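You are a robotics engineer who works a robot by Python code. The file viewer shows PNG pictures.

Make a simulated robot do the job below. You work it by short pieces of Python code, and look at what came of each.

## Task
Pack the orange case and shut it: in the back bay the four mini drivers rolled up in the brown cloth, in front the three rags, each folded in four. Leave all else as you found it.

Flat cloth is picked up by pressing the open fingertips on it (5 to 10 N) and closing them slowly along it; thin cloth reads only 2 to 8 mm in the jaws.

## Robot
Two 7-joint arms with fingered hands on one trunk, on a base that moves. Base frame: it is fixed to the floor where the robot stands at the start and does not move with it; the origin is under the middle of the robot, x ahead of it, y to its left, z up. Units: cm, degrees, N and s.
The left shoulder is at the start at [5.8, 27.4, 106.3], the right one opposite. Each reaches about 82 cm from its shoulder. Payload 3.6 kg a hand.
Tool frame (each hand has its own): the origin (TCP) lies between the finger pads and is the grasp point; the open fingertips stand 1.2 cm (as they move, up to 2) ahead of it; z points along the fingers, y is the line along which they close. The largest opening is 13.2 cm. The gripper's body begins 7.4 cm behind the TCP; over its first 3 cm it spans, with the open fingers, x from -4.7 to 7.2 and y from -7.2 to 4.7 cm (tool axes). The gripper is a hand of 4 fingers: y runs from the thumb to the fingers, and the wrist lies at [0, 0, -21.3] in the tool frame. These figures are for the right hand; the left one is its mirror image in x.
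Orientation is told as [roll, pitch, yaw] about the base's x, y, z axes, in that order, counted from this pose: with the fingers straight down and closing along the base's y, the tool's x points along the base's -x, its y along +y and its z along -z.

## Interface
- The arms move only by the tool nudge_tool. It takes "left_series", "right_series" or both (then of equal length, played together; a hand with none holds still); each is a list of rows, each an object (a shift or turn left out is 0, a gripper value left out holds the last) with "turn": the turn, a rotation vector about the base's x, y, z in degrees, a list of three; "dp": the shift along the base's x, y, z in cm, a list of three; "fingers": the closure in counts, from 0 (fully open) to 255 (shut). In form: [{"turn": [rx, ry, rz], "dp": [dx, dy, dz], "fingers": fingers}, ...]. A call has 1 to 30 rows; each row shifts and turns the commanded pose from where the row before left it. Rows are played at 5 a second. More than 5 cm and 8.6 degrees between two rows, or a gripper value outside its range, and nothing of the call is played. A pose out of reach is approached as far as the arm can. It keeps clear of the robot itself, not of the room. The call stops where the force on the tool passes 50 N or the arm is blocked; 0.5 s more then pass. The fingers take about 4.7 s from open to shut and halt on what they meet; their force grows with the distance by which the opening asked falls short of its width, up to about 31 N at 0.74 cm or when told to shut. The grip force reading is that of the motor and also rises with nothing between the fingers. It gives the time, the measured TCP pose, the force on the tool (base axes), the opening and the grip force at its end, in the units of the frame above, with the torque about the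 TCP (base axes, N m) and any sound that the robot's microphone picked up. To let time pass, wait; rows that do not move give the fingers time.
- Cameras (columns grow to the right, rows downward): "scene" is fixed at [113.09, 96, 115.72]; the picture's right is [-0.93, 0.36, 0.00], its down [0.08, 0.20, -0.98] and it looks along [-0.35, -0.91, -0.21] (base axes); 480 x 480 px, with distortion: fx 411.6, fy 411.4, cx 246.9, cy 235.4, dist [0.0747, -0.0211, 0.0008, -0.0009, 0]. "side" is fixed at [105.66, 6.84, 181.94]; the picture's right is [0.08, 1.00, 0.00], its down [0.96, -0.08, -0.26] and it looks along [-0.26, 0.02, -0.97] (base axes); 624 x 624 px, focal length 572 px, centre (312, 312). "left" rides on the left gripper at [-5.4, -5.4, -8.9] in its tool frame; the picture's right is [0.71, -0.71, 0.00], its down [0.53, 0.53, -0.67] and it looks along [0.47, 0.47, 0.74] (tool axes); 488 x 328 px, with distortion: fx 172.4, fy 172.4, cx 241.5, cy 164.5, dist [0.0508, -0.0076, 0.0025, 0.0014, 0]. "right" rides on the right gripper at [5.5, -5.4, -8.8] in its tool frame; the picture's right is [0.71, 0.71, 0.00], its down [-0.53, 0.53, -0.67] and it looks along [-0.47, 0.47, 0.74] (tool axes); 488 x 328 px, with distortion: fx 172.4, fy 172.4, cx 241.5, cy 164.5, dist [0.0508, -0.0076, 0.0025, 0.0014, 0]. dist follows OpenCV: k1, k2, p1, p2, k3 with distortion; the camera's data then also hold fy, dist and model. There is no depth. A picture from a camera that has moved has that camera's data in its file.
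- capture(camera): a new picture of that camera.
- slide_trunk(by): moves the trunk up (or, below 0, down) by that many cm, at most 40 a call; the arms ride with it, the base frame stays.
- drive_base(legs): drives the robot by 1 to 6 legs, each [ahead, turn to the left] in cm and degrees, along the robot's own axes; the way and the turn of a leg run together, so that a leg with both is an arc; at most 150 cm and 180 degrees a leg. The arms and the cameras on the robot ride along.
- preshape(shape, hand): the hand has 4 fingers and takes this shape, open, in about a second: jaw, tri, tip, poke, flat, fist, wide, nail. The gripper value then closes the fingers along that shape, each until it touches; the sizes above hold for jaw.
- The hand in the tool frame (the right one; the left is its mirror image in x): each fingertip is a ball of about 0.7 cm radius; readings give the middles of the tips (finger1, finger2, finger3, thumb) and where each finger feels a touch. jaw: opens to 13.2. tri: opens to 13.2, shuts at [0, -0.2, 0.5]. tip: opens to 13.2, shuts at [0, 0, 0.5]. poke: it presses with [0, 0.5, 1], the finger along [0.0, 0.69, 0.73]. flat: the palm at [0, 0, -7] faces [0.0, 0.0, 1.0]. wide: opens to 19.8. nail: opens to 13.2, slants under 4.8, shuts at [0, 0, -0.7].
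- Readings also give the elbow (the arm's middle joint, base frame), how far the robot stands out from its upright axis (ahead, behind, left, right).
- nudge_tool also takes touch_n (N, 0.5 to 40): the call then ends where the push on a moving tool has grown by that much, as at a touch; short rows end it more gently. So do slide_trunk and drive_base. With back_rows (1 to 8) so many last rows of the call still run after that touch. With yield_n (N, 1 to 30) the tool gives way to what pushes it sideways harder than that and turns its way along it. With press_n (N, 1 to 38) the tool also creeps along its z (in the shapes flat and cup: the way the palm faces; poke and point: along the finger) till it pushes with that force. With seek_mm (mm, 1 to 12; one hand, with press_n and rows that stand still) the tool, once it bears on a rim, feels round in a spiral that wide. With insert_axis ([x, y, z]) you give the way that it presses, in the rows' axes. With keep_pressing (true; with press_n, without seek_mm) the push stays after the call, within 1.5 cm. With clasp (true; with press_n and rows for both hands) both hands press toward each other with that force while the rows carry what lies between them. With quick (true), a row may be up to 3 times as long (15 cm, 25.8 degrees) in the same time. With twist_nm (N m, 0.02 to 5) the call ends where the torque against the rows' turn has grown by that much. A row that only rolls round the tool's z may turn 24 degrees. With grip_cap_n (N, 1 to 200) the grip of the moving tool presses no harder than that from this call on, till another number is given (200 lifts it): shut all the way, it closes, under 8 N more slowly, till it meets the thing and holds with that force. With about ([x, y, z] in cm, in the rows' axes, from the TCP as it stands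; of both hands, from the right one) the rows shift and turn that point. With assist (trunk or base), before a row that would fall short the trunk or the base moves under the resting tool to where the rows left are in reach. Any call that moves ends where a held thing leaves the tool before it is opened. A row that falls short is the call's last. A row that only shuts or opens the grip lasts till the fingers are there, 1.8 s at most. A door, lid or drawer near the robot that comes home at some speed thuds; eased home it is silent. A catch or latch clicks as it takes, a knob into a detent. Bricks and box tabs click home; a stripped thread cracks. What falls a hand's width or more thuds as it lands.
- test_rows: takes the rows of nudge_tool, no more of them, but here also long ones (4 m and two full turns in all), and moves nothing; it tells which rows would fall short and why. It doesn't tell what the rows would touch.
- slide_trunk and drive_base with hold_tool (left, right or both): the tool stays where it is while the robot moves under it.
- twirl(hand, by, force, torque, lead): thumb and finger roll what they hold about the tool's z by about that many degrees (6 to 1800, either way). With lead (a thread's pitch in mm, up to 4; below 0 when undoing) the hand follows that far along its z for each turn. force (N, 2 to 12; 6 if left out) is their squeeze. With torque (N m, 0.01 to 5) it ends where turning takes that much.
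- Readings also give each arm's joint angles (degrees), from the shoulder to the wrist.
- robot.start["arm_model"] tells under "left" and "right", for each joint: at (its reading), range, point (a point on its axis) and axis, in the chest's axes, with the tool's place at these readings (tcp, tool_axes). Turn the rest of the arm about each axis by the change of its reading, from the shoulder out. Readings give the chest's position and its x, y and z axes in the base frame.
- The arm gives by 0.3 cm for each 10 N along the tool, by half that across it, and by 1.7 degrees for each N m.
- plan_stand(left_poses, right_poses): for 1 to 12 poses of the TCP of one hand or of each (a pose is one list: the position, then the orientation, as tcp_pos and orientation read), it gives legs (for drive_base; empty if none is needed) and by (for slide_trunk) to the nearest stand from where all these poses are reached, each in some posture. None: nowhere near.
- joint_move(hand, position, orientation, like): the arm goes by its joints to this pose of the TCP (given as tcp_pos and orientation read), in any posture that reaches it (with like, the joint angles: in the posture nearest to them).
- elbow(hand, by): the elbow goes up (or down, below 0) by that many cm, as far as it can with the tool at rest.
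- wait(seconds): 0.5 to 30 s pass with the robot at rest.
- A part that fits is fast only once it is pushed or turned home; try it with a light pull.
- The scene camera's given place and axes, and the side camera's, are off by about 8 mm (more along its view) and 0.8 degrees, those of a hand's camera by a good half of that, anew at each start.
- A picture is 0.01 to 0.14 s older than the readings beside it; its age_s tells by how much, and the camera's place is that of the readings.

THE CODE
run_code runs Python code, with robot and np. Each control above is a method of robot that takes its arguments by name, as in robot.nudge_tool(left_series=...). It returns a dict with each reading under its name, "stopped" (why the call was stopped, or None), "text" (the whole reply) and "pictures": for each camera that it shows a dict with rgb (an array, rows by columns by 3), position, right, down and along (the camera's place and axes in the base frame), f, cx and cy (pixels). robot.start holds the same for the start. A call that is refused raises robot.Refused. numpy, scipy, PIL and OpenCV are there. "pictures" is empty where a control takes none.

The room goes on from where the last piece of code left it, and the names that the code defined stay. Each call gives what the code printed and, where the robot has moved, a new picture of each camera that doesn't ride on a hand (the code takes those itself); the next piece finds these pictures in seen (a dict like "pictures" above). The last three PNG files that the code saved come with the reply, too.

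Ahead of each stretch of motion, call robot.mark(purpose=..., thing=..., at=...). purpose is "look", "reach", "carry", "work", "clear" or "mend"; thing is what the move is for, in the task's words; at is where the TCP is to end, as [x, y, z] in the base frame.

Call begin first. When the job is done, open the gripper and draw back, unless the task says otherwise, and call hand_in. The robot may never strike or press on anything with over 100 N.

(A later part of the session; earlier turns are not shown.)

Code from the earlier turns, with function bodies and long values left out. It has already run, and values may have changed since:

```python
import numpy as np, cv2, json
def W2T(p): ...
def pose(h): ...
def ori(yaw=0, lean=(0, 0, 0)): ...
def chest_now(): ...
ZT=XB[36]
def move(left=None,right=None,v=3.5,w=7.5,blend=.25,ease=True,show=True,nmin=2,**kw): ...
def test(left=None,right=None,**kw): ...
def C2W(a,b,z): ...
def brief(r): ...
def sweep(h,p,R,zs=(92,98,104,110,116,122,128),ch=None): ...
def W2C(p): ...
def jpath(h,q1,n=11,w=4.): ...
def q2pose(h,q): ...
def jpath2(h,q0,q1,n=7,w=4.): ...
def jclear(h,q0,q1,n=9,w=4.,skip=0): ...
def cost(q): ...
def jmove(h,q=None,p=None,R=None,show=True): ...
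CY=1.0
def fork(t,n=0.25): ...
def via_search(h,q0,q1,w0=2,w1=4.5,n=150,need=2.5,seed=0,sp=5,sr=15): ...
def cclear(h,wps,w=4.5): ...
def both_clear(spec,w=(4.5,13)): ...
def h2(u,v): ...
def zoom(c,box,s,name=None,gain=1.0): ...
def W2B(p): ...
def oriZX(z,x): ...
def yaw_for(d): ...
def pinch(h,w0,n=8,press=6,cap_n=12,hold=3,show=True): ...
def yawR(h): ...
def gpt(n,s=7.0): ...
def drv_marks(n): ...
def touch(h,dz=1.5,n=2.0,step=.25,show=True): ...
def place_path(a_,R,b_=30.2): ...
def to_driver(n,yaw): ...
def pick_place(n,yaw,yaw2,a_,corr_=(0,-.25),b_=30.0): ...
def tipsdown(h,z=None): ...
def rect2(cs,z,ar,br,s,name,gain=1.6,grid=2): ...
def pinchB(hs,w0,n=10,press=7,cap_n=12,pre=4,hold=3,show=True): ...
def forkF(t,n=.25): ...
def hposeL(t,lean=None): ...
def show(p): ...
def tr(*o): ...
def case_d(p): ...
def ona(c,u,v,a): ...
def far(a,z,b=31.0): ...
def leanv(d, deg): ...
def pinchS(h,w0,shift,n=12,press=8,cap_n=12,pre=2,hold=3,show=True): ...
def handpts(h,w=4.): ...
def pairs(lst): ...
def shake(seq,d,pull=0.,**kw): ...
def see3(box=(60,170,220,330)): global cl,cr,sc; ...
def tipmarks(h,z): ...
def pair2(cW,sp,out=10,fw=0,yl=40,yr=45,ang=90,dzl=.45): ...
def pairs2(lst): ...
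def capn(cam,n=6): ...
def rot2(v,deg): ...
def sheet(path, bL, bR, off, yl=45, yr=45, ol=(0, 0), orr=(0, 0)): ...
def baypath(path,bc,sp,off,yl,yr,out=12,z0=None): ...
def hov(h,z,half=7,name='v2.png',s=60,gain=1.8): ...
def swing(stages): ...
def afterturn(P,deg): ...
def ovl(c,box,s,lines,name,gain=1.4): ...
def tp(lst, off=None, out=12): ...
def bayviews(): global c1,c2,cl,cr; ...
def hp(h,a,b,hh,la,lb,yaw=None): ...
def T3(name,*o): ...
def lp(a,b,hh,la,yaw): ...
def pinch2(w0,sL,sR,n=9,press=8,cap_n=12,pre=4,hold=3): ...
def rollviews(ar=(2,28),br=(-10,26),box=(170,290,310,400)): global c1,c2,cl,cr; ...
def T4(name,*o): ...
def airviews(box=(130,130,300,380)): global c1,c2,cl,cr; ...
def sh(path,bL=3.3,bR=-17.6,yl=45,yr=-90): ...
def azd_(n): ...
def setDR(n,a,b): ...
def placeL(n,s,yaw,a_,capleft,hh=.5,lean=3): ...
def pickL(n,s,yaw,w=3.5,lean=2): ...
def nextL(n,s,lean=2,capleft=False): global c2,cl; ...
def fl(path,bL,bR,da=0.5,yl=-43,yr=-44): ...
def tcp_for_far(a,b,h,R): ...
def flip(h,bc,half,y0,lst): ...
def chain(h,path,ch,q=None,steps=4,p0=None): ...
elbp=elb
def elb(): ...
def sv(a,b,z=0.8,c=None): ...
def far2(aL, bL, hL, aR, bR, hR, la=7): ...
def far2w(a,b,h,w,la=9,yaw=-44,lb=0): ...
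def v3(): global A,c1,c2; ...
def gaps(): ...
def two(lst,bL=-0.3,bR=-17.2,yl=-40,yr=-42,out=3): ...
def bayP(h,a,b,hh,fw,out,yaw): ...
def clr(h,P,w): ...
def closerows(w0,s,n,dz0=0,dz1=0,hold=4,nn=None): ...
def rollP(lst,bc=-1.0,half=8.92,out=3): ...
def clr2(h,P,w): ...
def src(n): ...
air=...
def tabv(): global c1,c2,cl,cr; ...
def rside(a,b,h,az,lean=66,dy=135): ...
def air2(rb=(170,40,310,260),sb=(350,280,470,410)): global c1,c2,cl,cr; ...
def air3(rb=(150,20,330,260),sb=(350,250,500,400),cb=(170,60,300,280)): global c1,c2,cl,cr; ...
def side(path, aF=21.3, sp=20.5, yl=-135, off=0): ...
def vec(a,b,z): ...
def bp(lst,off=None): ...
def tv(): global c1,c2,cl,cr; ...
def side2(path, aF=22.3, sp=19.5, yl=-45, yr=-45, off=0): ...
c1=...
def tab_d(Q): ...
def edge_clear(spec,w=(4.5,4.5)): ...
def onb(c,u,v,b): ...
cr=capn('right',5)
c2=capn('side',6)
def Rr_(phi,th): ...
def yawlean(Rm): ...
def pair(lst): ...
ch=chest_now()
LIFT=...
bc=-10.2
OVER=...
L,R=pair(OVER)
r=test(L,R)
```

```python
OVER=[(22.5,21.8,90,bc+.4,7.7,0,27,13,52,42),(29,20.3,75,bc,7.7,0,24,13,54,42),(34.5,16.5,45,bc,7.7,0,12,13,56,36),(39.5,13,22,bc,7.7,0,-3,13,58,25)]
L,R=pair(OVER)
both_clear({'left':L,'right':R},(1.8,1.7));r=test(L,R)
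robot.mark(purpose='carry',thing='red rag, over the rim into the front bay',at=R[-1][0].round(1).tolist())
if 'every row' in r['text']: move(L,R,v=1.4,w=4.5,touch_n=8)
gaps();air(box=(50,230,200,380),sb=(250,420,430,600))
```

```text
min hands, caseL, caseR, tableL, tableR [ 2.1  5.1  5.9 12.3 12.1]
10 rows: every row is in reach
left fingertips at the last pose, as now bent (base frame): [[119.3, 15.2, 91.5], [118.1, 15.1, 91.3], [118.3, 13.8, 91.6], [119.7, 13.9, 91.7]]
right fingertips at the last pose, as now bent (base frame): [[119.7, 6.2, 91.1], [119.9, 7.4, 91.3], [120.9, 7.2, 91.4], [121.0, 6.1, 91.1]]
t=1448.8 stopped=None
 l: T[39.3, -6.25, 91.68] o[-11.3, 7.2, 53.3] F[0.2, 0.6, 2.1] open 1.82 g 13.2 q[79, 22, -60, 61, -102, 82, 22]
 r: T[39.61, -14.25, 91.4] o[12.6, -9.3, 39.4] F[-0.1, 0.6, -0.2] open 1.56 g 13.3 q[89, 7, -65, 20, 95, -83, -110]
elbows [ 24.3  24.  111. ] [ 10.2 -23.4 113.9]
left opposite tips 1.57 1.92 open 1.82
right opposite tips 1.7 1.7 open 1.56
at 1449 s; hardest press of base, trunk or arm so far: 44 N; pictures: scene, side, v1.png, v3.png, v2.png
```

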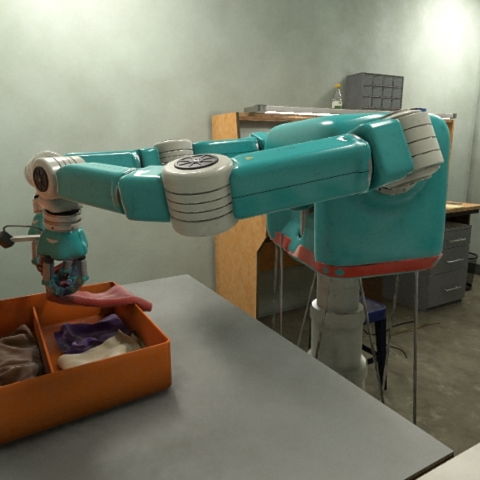

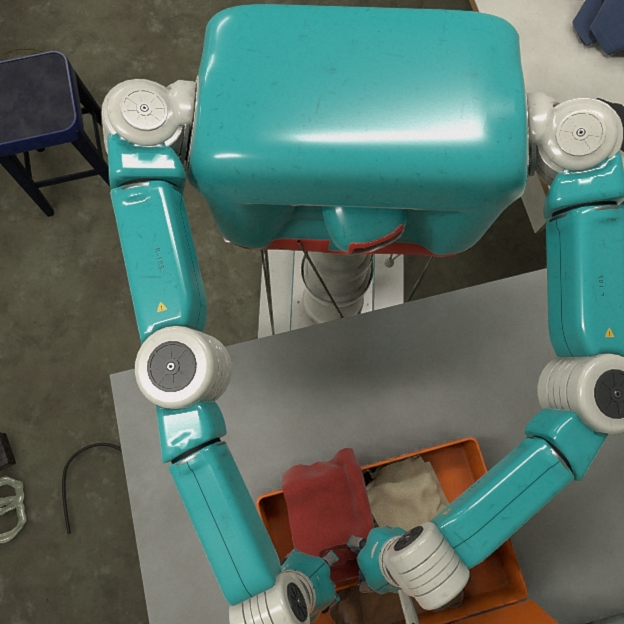

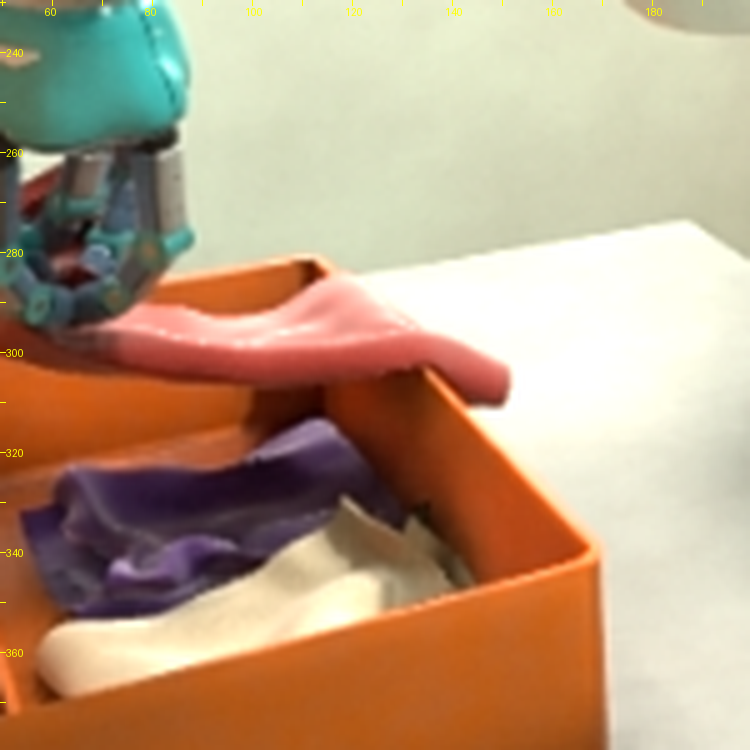

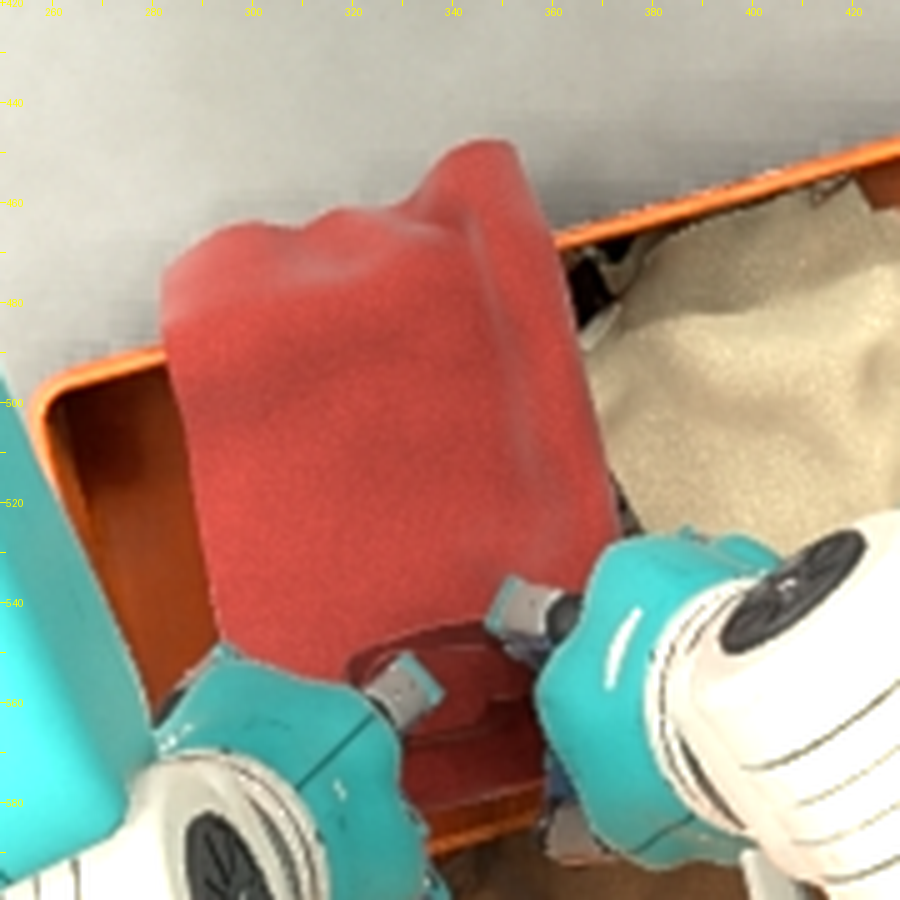

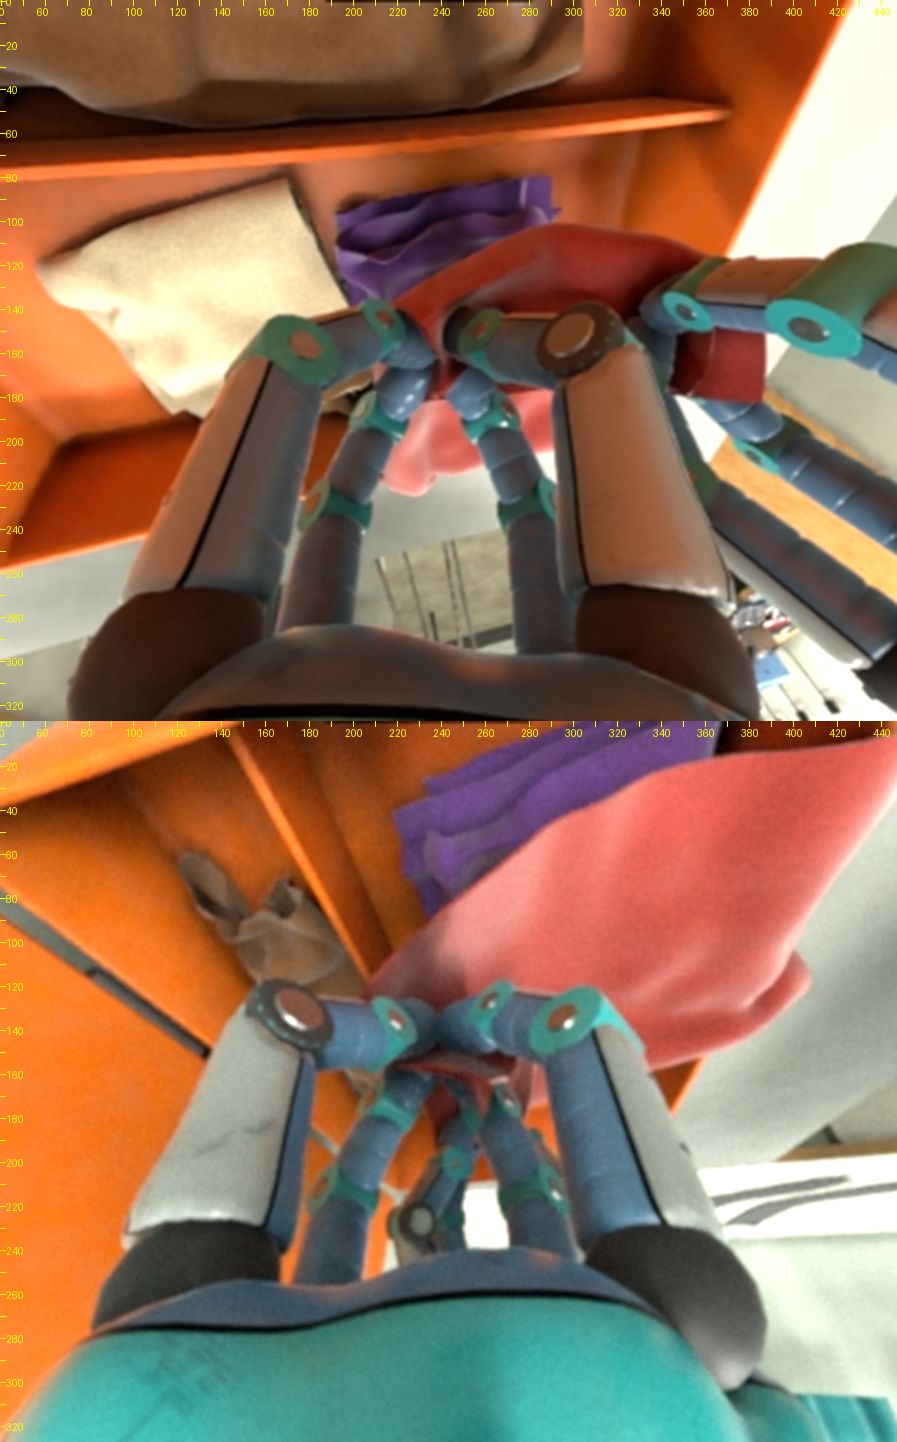

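```python
ch=chest_now()
L,R=pair([(41.5,11.6,18,bc,7.7,0,-10,13,58,17),(43.3,10.9,18,bc,7.7,0,-16,13,58,10)])
for h,Pth in(('left',L),('right',R)):
    for q,e1,e2,_ in chain(h,Pth,ch,p0=pose(h)): print(h,q.round(0),round(e1,1),round(e2,1),elbp(h,q,ch))
both_clear({'left':L,'right':R},(1.8,1.7));r=test(L,R)
robot.mark(purpose='carry',thing='red rag, over the rim into the front bay',at=R[-1][0].round(1).tolist())
if 'every row' in r['text']: move(L,R,v=.8,w=3)
gaps();air(box=(20,230,180,380),sb=(250,440,430,620))
```

```text
left [  78.   23.  -63.   63. -109.   76.   24.] 0.0 0.0 [24. 24. 32.]
left [  77.   23.  -65.   63. -114.   73.   26.] 0.0 0.0 [24. 24. 32.]
right [  85.   11.  -66.   28.   93.  -73. -108.] 0.0 0.0 [ 10. -26.  35.]
right [  83.   13.  -67.   34.   90.  -65. -106.] 0.0 0.0 [ 10. -27.  34.]
min hands, caseL, caseR, tableL, tableR [ 2.   3.8  4.3 10.   9.7]
4 rows: every row is in reach
left fingertips at the last pose, as now bent (base frame): [[122.8, 15.7, 89.5], [121.8, 15.6, 89.1], [121.9, 14.4, 89.4], [123.3, 14.5, 89.8]]
right fingertips at the last pose, as now bent (base frame): [[123.6, 6.9, 88.8], [123.7, 8.1, 89.2], [124.7, 7.9, 89.4], [124.8, 6.8, 89.1]]
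t=1450.8 stopped=None
 l: T[42.94, -6.22, 89.52] o[-20.6, -2.1, 54.4] F[0.3, 0.6, 2.0] open 1.82 g 12.7 q[78, 23, -65, 64, -114, 72, 26]
 r: T[43.42, -14.12, 89.34] o[4.8, -22.1, 41.6] F[-0.1, 0.5, -0.1] open 1.56 g 12.7 q[84, 14, -69, 35, 92, -65, -105]
elbows [ 24.3  24.6 110.1] [  9.7 -27.4 112. ]
left opposite tips 1.57 1.92 open 1.82
right opposite tips 1.7 1.7 open 1.56
at 1451 s; hardest press of base, trunk or arm so far: 44 N; pictures: scene, side, v1.png, v3.png, v2.png
```

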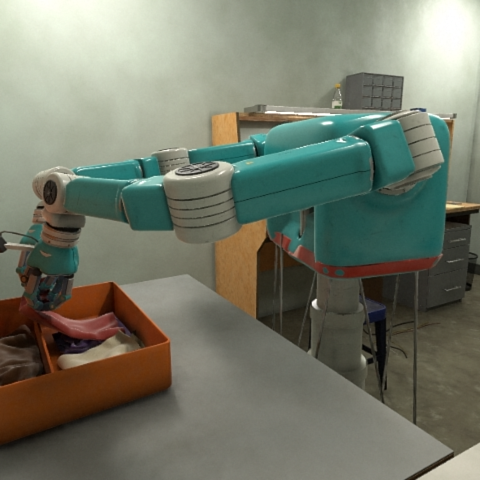

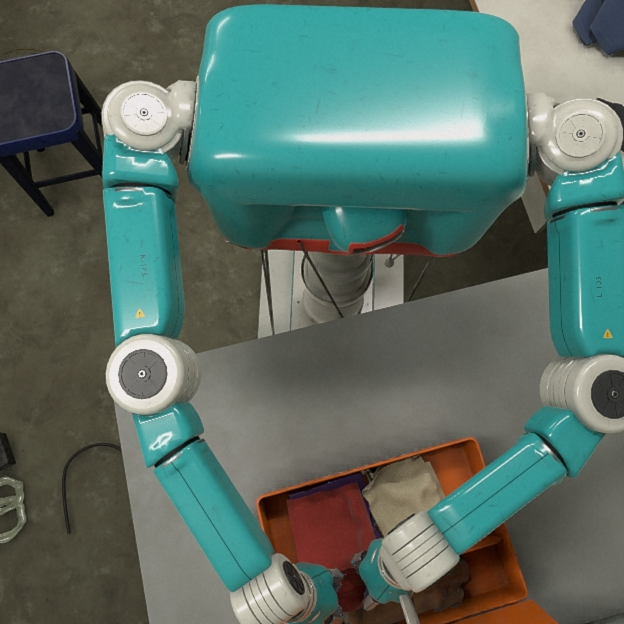

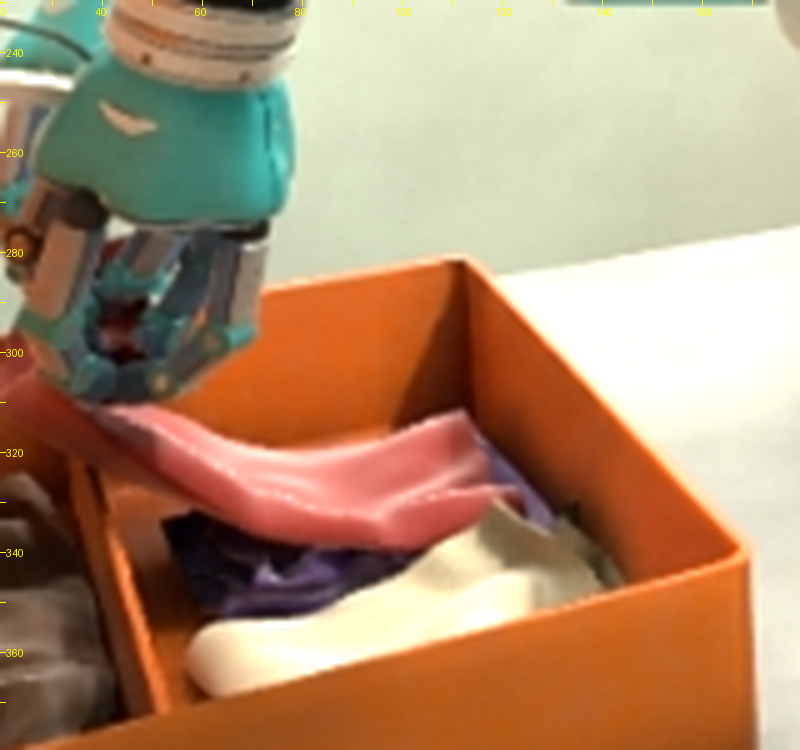

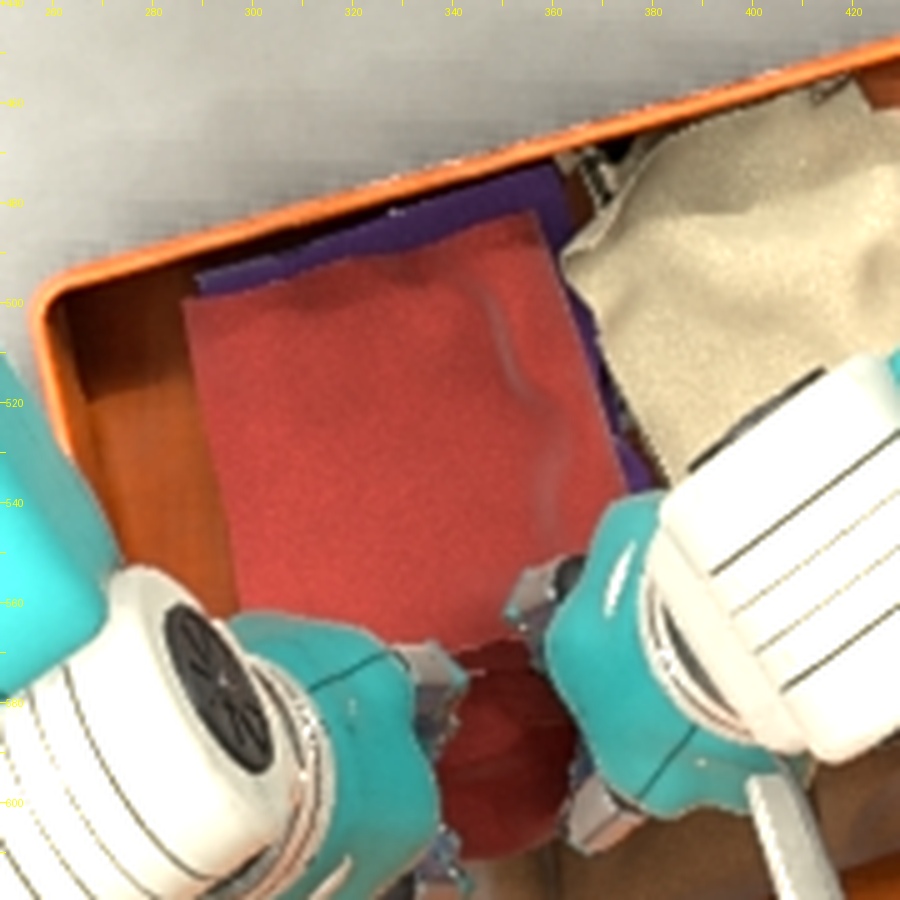

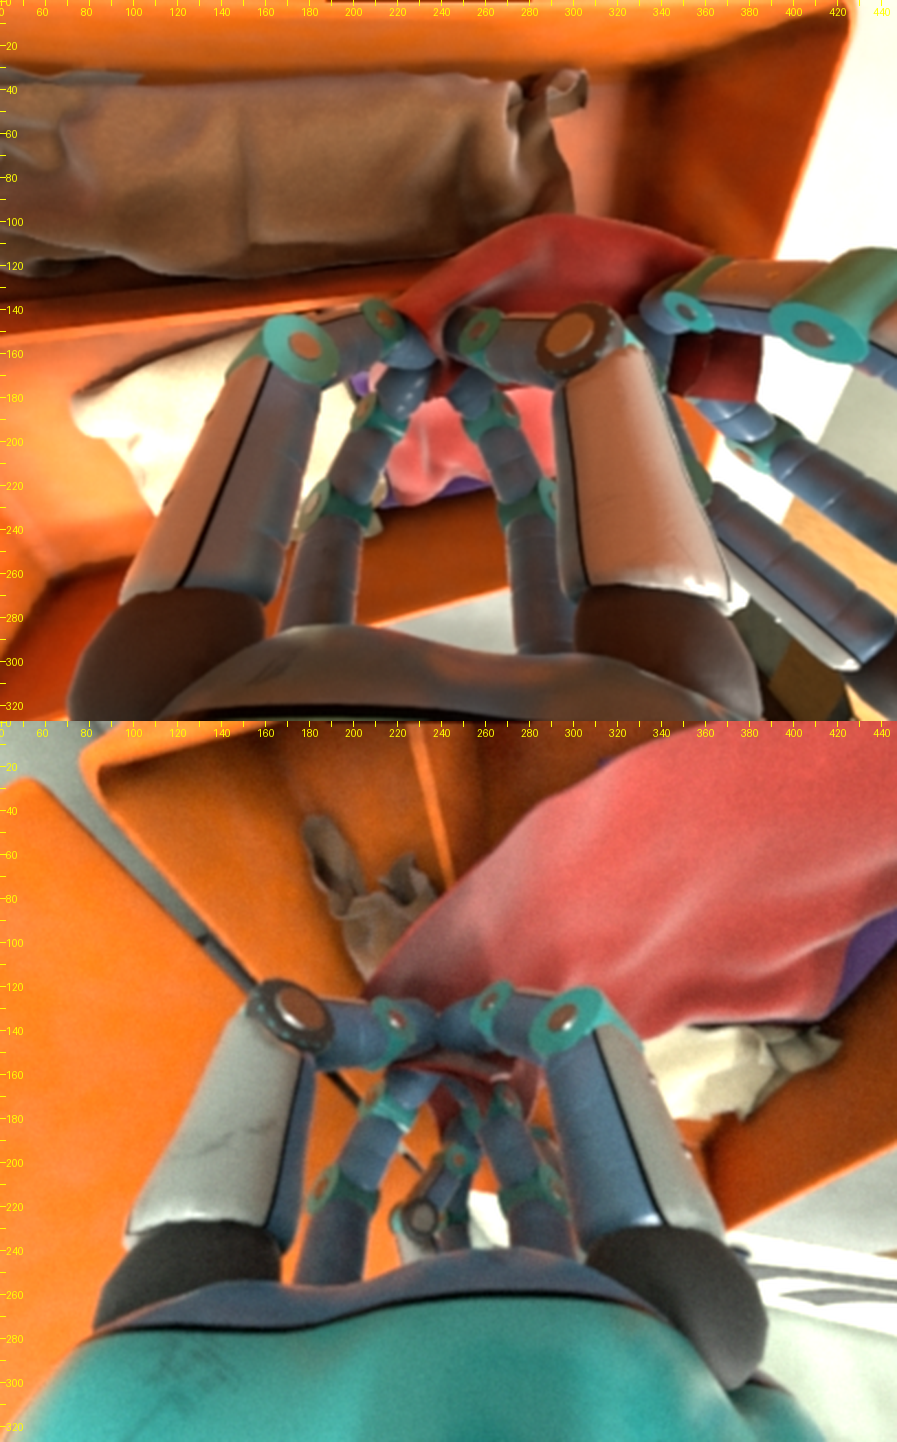

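```python
T3('right corner',(c2,286.5,499.5),(c1,112,311.5));T3('left corner',(c2,356.5,481.5),(c1,123,327))
def cpair(lst):
    out=[]
    for a,h,t,b,*rest in lst:
        q=W2T(C2W(a,b,ZT));out.append((q[0],h,t,q[1],*rest))
    return pair(out)
print([W2C(pose(h)[0]+.5*pose(h)[1][:,2]).round(1) for h in('left','right')])
cb=-7.6
FOLD=[(14,12.3,80,cb,7.7,0,-4,13,57,20),(10.5,12.2,125,cb,7.7,0,10,13,55,30),(7.2,10,155,cb,7.8,0,16,13,52,33),(5.2,7.4,175,cb,7.9,0,16,14,50,32),(4.7,6.0,180,cb,8,0,16,15,50,32)]
L,R=cpair(FOLD)
for h,Pth in(('left',L),('right',R)):
    for q,e1,e2,_ in chain(h,Pth,ch,p0=pose(h)): print(h,q.round(0),round(e1,1),round(e2,1),elbp(h,q,ch))
both_clear({'left':L,'right':R},(1.8,1.7));both_clear({'left':L,'right':R},(4,4));r=test(L,R)
```

```text
right corner [  1.39 -14.03  80.41] h 2.06 [0.08, 0.08]
left corner [ 1.78 -2.   81.4 ] h 3.05 [0.16, 0.16]
[array([15.6, -3.9, 89.1]), array([ 15.9, -11.5,  88.9])]
left [  79.   20.  -60.   54. -103.   79.   17.] 0.0 0.0 [24. 23. 33.]
left [ 80.  16. -56.  44. -94.  88.  11.] 0.0 0.0 [23. 21. 33.]
left [ 76.  16. -56.  47. -92.  89.  13.] 0.0 0.0 [23. 21. 31.]
left [ 72.  18. -57.  55. -93.  86.  16.] 0.0 0.0 [23. 23. 29.]
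left [ 70.  18. -57.  56. -94.  84.  16.] 0.0 0.0 [23. 24. 28.]
right [  90.    4.  -67.   11.   98.  -77. -116.] 0.1 0.2 [ 10. -21.  36.]
right [  89.    5.  -67.   14.  101.  -86. -112.] 0.0 0.0 [ 10. -22.  36.]
right [ 81.  18. -67.  42. 101. -83. -97.] 0.0 0.0 [  9. -30.  33.]
right [ 75.  23. -68.  54. 100. -78. -92.] 0.0 0.0 [  7. -34.  31.]
right [ 74.  24. -68.  55.  99. -76. -92.] 0.0 0.0 [  7. -34.  30.]
min hands, caseL, caseR, tableL, tableR [ 2.   2.4 -0.   5.1  4.7]
min hands, caseL, caseR, tableL, tableR [ 1.4  2.  -0.3  4.7  4.3]
9 rows: every row is in reach
left fingertips at the last pose, as now bent (base frame): [[112.6, 14.1, 84.4], [111.5, 14.1, 84.6], [111.7, 12.9, 84.9], [113.1, 12.9, 84.6]]
right fingertips at the last pose, as now bent (base frame): [[112.2, 4.9, 84.0], [112.5, 6.0, 84.3], [113.5, 5.8, 84.2], [113.4, 4.7, 83.8]]
at 1451 s; hardest press of base, trunk or arm so far: 44 N; pictures: scene, side
```

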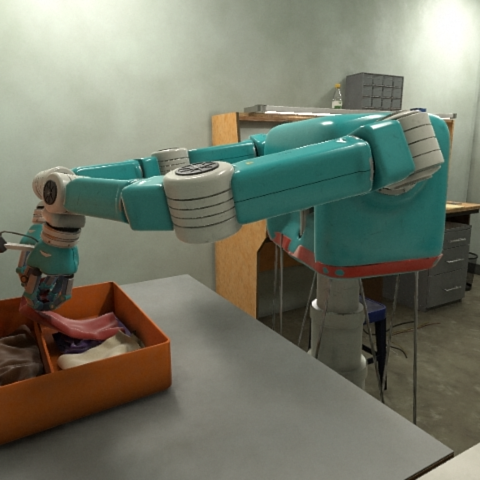

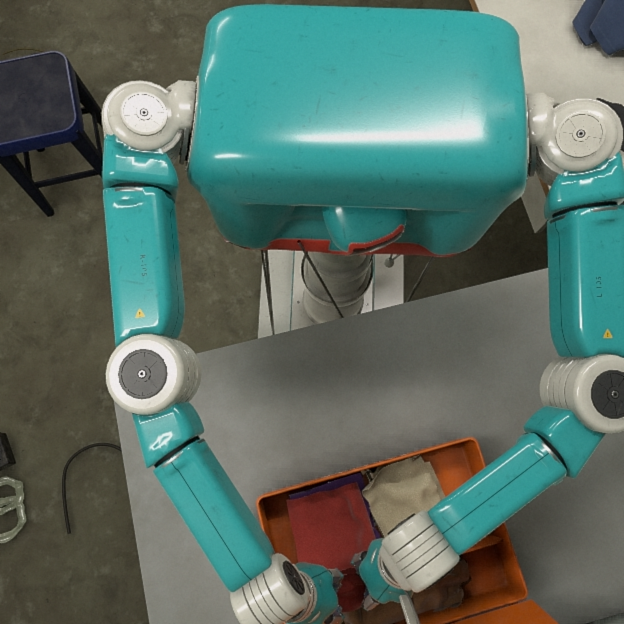

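```python
def closest(h,P,w):
    H=handpts(h,w);X=P[0]+H[:,:3]@P[1].T;d=np.array([case_d(x) for x in X])-H[:,3];i=np.argsort(d)[:3]
    return [(round(d[k],1),(W2C(X[k])-[0,0,ZT]).round(1).tolist(),H[k].round(1).tolist()) for k in i[:2]]
for phi,th,hh in((50,32,6),(56,32,6),(60,32,6),(60,28,5.5),(56,30,6.5),(64,30,5.5)):
    L1,R1=cpair([(4.5,hh,180,cb,7.8,0,12,15,phi,th)]);print(phi,th,hh,yawlean(R1[0][1]),closest('right',R1[0],4))
print(closest('left',L1[0],4))
```

```text
50 32 6 (np.float64(26.3), array([  4.1, -22.9])) [(np.float64(-0.4), [0.7, -14.6, 8.9], [4.1, 0.0, -3.2, 1.0]), (np.float64(0.5), [6.1, -16.3, 7.9], [0.0, -4.1, -3.2, 1.0])]
56 32 6 (np.float64(29.3), array([  5.1, -17.6])) [(np.float64(-0.1), [0.9, -14.5, 9.2], [4.1, 0.0, -3.2, 1.0]), (np.float64(0.7), [1.8, -12.7, 5.8], [2.7, 0.0, 0.5, 0.7])]
60 32 6 (np.float64(31.3), array([  5.7, -14. ])) [(np.float64(0.1), [1.0, -14.4, 9.4], [4.1, 0.0, -3.2, 1.0]), (np.float64(0.7), [1.8, -12.8, 5.9], [2.7, 0.0, 0.5, 0.7])]
60 28 5.5 (np.float64(31.8), array([  1.8, -14. ])) [(np.float64(-0.6), [0.8, -14.4, 8.7], [4.1, 0.0, -3.2, 1.0]), (np.float64(0.8), [1.9, -12.8, 5.2], [2.7, 0.0, 0.5, 0.7])]
56 30 6.5 (np.float64(29.6), array([  3.2, -17.6])) [(np.float64(0.2), [0.8, -14.5, 9.6], [4.1, 0.0, -3.2, 1.0]), (np.float64(0.7), [1.8, -12.7, 6.2], [2.7, 0.0, 0.5, 0.7])]
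64 30 5.5 (np.float64(33.4), array([  4.2, -10.4])) [(np.float64(-0.2), [1.0, -14.3, 9.0], [4.1, 0.0, -3.2, 1.0]), (np.float64(0.8), [1.9, -12.9, 5.4], [2.7, 0.0, 0.5, 0.7])]
[(np.float64(1.5), [2.7, 0.1, 9.2], [0.0, 4.1, -3.2, 1.0]), (np.float64(1.8), [2.9, -1.8, 5.8], [0.0, 2.7, 0.5, 0.7])]
at 1451 s; hardest press of base, trunk or arm so far: 44 N; pictures: none, as the robot has not moved
```

```python
def tipP(h,a,b,hh,yaw,la,lb):
    v=np.array([la,lb+1e-6]);Rm=ori(yaw+CY,leanv(v,np.linalg.norm(v)))
    return (C2W(a,b,ZT+hh+(.4 if h=='left' else 0))-.5*Rm[:,2],Rm)
print(yawlean(pose('right')[1]),yawlean(pose('left')[1]))
L=[tipP('left',14,-3.9,12.1,45,-5,13),tipP('left',10.7,-3.8,12.0,45,7,13),tipP('left',7.4,-3.7,10,45,12,13),tipP('left',5.3,-3.6,7.6,45,12,14),tipP('left',4.6,-3.55,6.0,45,11,14)]
R=[tipP('right',14,-11.55,12.4,34,-10,-16),tipP('right',10.5,-11.55,12.3,37,-2,-17),tipP('right',7.1,-11.6,10.1,41,6,-18),tipP('right',5.1,-11.6,7.6,44,10,-20),tipP('right',4.5,-11.6,6.0,45,11,-20)]
for h,Pth in(('left',L),('right',R)):
    for q,e1,e2,_ in chain(h,Pth,ch,p0=pose(h)): print(h,q.round(0),round(e1,1),round(e2,1),elbp(h,q,ch))
both_clear({'left':L,'right':R},(1.8,1.7));print(closest('right',R[-1],4));print(closest('left',L[-1],4));r=test(L,R)
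```

```text
(np.float64(33.4), array([-16., -16.])) (np.float64(44.9), array([-16.1,  13.1]))
left [  79.   20.  -61.   55. -104.   79.   19.] 0.0 0.0 [24. 23. 33.]
left [ 79.  18. -57.  50. -96.  86.  15.] 0.0 0.0 [24. 22. 33.]
left [ 75.  19. -57.  54. -94.  87.  18.] 0.0 0.0 [24. 23. 31.]
left [ 71.  20. -58.  62. -96.  84.  22.] 0.0 0.0 [23. 24. 29.]
left [ 69.  20. -59.  64. -98.  82.  23.] 0.0 0.0 [23. 25. 28.]
right [  86.   13.  -69.   33.   95.  -72. -107.] 0.0 0.0 [ 10. -27.  35.]
right [  85.   16.  -68.   38.   97.  -79. -108.] 0.0 0.0 [ 10. -28.  35.]
right [  82.   16.  -68.   39.  100.  -84. -112.] 0.0 0.0 [  9. -29.  34.]
right [  79.   16.  -68.   40.  101.  -86. -116.] 0.0 0.0 [  9. -30.  32.]
right [  77.   16.  -69.   39.  101.  -85. -117.] 0.0 0.0 [  9. -29.  31.]
min hands, caseL, caseR, tableL, tableR [1.9 1.6 1.2 5.2 4.7]
[(np.float64(0.9), [2.2, -15.7, 8.9], [4.1, 0.0, -3.2, 1.0]), (np.float64(1.3), [7.9, -15.5, 7.9], [0.0, -4.1, -3.2, 1.0])]
[(np.float64(1.4), [2.4, 0.2, 9.8], [0.0, 4.1, -3.2, 1.0]), (np.float64(1.6), [2.7, -1.7, 6.3], [0.0, 2.7, 0.5, 0.7])]
8 rows: every row is in reach
left fingertips at the last pose, as now bent (base frame): [[112.1, 14.1, 84.5], [111.0, 14.1, 84.6], [111.2, 12.9, 84.9], [112.6, 12.9, 84.6]]
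right fingertips at the last pose, as now bent (base frame): [[112.6, 4.7, 84.0], [112.5, 5.9, 84.3], [113.5, 6.0, 84.2], [113.8, 5.0, 83.8]]
at 1451 s; hardest press of base, trunk or arm so far: 44 N; pictures: scene, side
```

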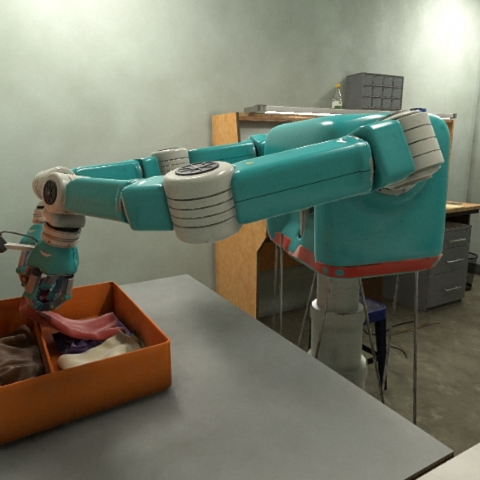

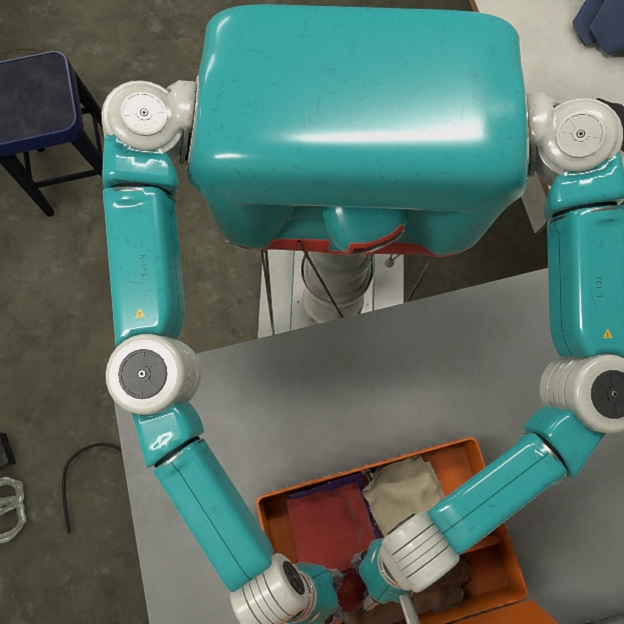

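```python
robot.mark(purpose='work',thing='red rag: second fold',at=R[3][0].round(1).tolist())
move(L[:4],R[:4],v=.9,w=3.5)
gaps();air(box=(20,230,180,380),sb=(250,440,430,620))
```

```text
t=1454.9 stopped=None
 l: T[32.92, -6.08, 86.31] o[-1.2, 18.1, 54.9] F[0.6, -0.3, 2.0] open 1.82 g 13.0 q[72, 21, -59, 63, -95, 84, 23]
 r: T[32.8, -14.41, 85.89] o[21.2, -7.1, 52.7] F[-0.1, 1.3, 0.1] open 1.56 g 13.2 q[78, 17, -66, 42, 99, -86, -115]
elbows [ 23.5  24.5 106.9] [  8.7 -29.9 109.4]
left opposite tips 1.57 1.92 open 1.82
right opposite tips 1.57 1.77 open 1.56
at 1455 s; hardest press of base, trunk or arm so far: 44 N; pictures: scene, side, v1.png, v3.png, v2.png
```

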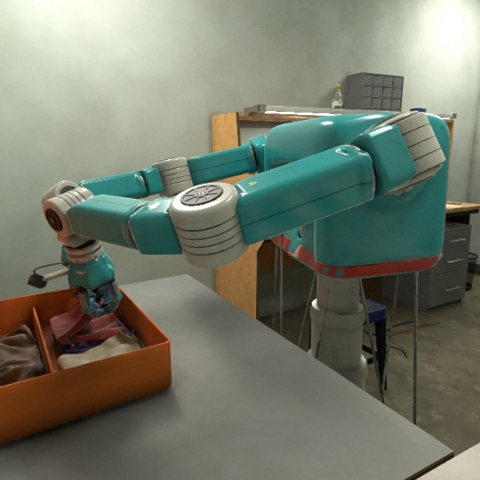

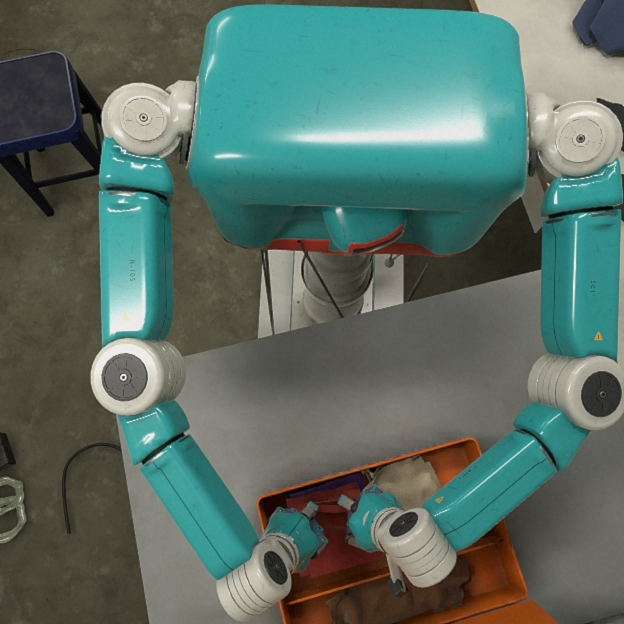

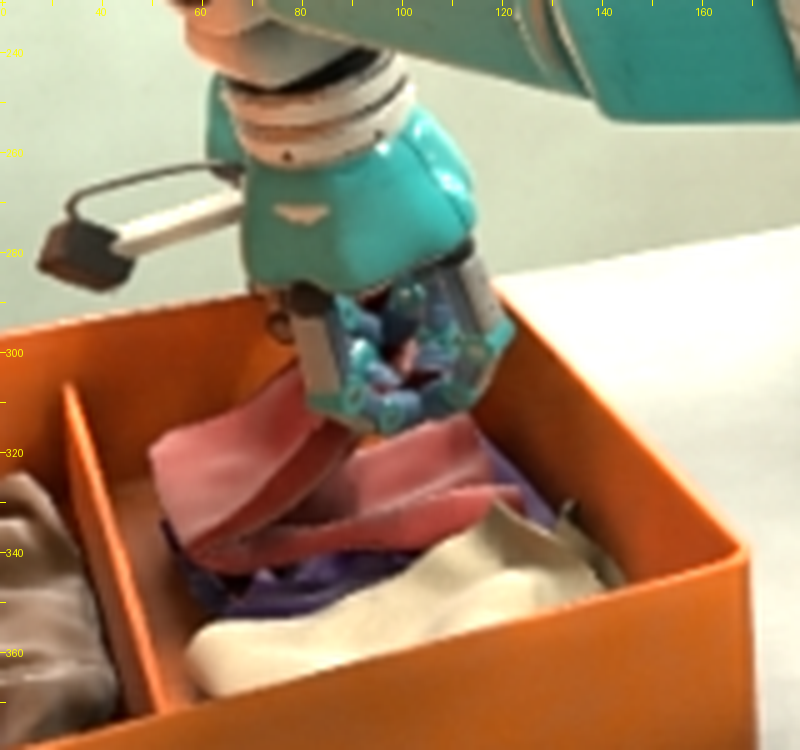

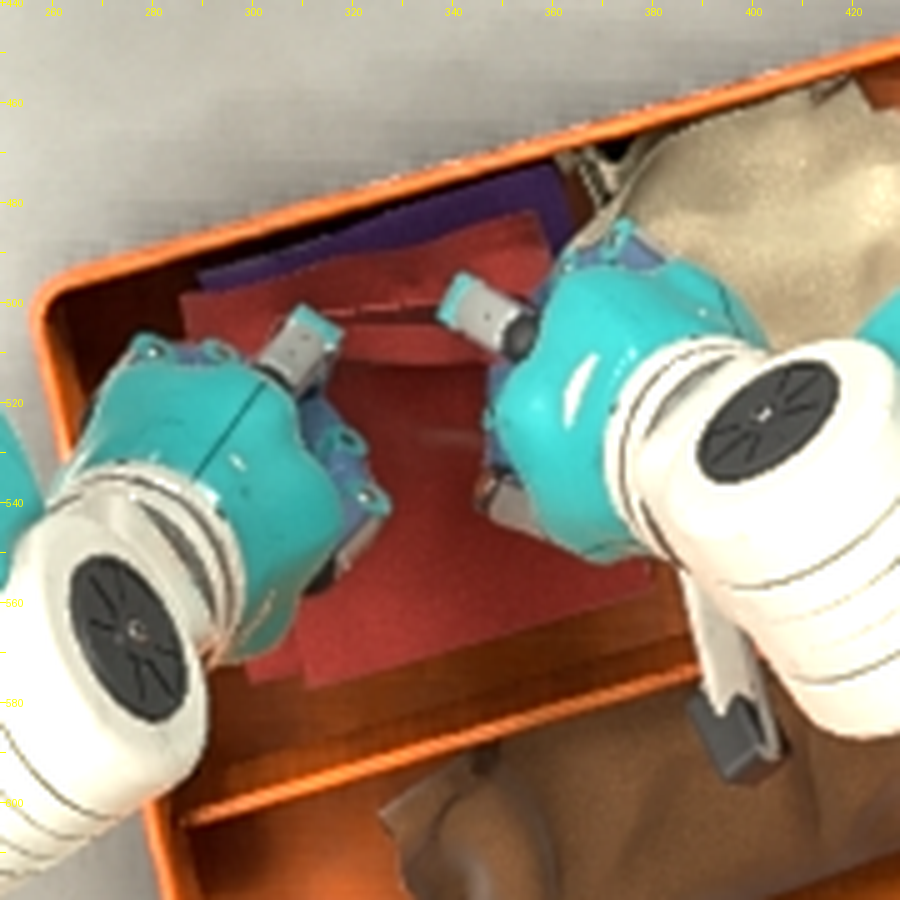

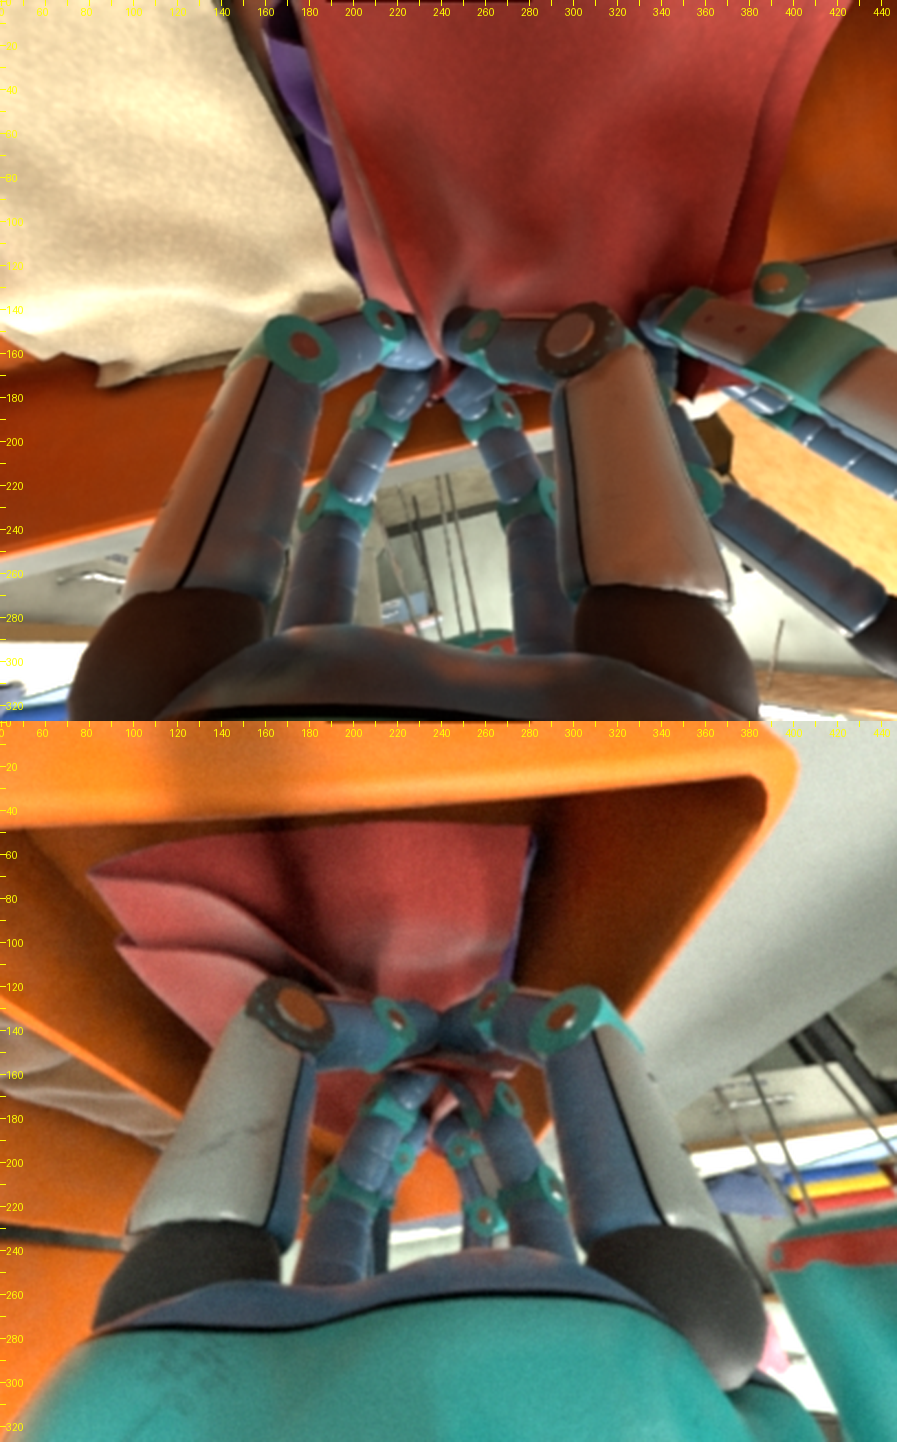

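```python
L=[tipP('left',4.45,-3.6,5.5,45,11,16)];R=[tipP('right',4.35,-11.45,5.5,46,12,-16)]
print(closest('right',R[-1],3.8));print(closest('left',L[-1],3.8));both_clear({'left':L,'right':R},(3.8,3.8));r=test(L,R)
robot.mark(purpose='work',thing='red rag: second fold',at=R[0][0].round(1).tolist())
if 'every row' in r['text']: move(L,R,v=.6,w=3,touch_n=3)
air(box=(20,230,180,380),sb=(250,440,430,620))
```

```text
[(np.float64(0.9), [2.3, -15.4, 8.7], [4.0, 0.0, -3.2, 1.0]), (np.float64(1.4), [2.5, -13.3, 5.3], [2.6, 0.0, 0.5, 0.7])]
[(np.float64(1.0), [2.3, 0.2, 9.2], [0.0, 4.0, -3.2, 1.0]), (np.float64(1.5), [2.6, -1.8, 5.8], [0.0, 2.6, 0.5, 0.7])]
min hands, caseL, caseR, tableL, tableR [2.2 1.  0.9 4.3 3.9]
2 rows: every row is in reach
left fingertips at the last pose, as now bent (base frame): [[112.0, 14.0, 84.0], [110.9, 14.0, 84.1], [111.1, 12.8, 84.4], [112.5, 12.8, 84.2]]
right fingertips at the last pose, as now bent (base frame): [[112.5, 4.9, 83.6], [112.3, 6.0, 83.9], [113.3, 6.1, 83.7], [113.7, 5.0, 83.3]]
t=1456.7 stopped=None
 l: T[32.04, -6.14, 84.24] o[-3.1, 19.3, 54.6] F[0.5, 0.1, 2.1] open 1.82 g 13.1 q[69, 22, -60, 66, -97, 80, 24]
 r: T[32.12, -14.35, 83.82] o[20.1, -3.0, 55.6] F[0.0, 0.9, 0.0] open 1.56 g 13.1 q[78, 13, -68, 36, 97, -88, -118]
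elbows [ 23.1  25.7 105.4] [  9.  -27.6 108.9]
at 1457 s; hardest press of base, trunk or arm so far: 44 N; pictures: scene, side, v1.png, v3.png, v2.png
```

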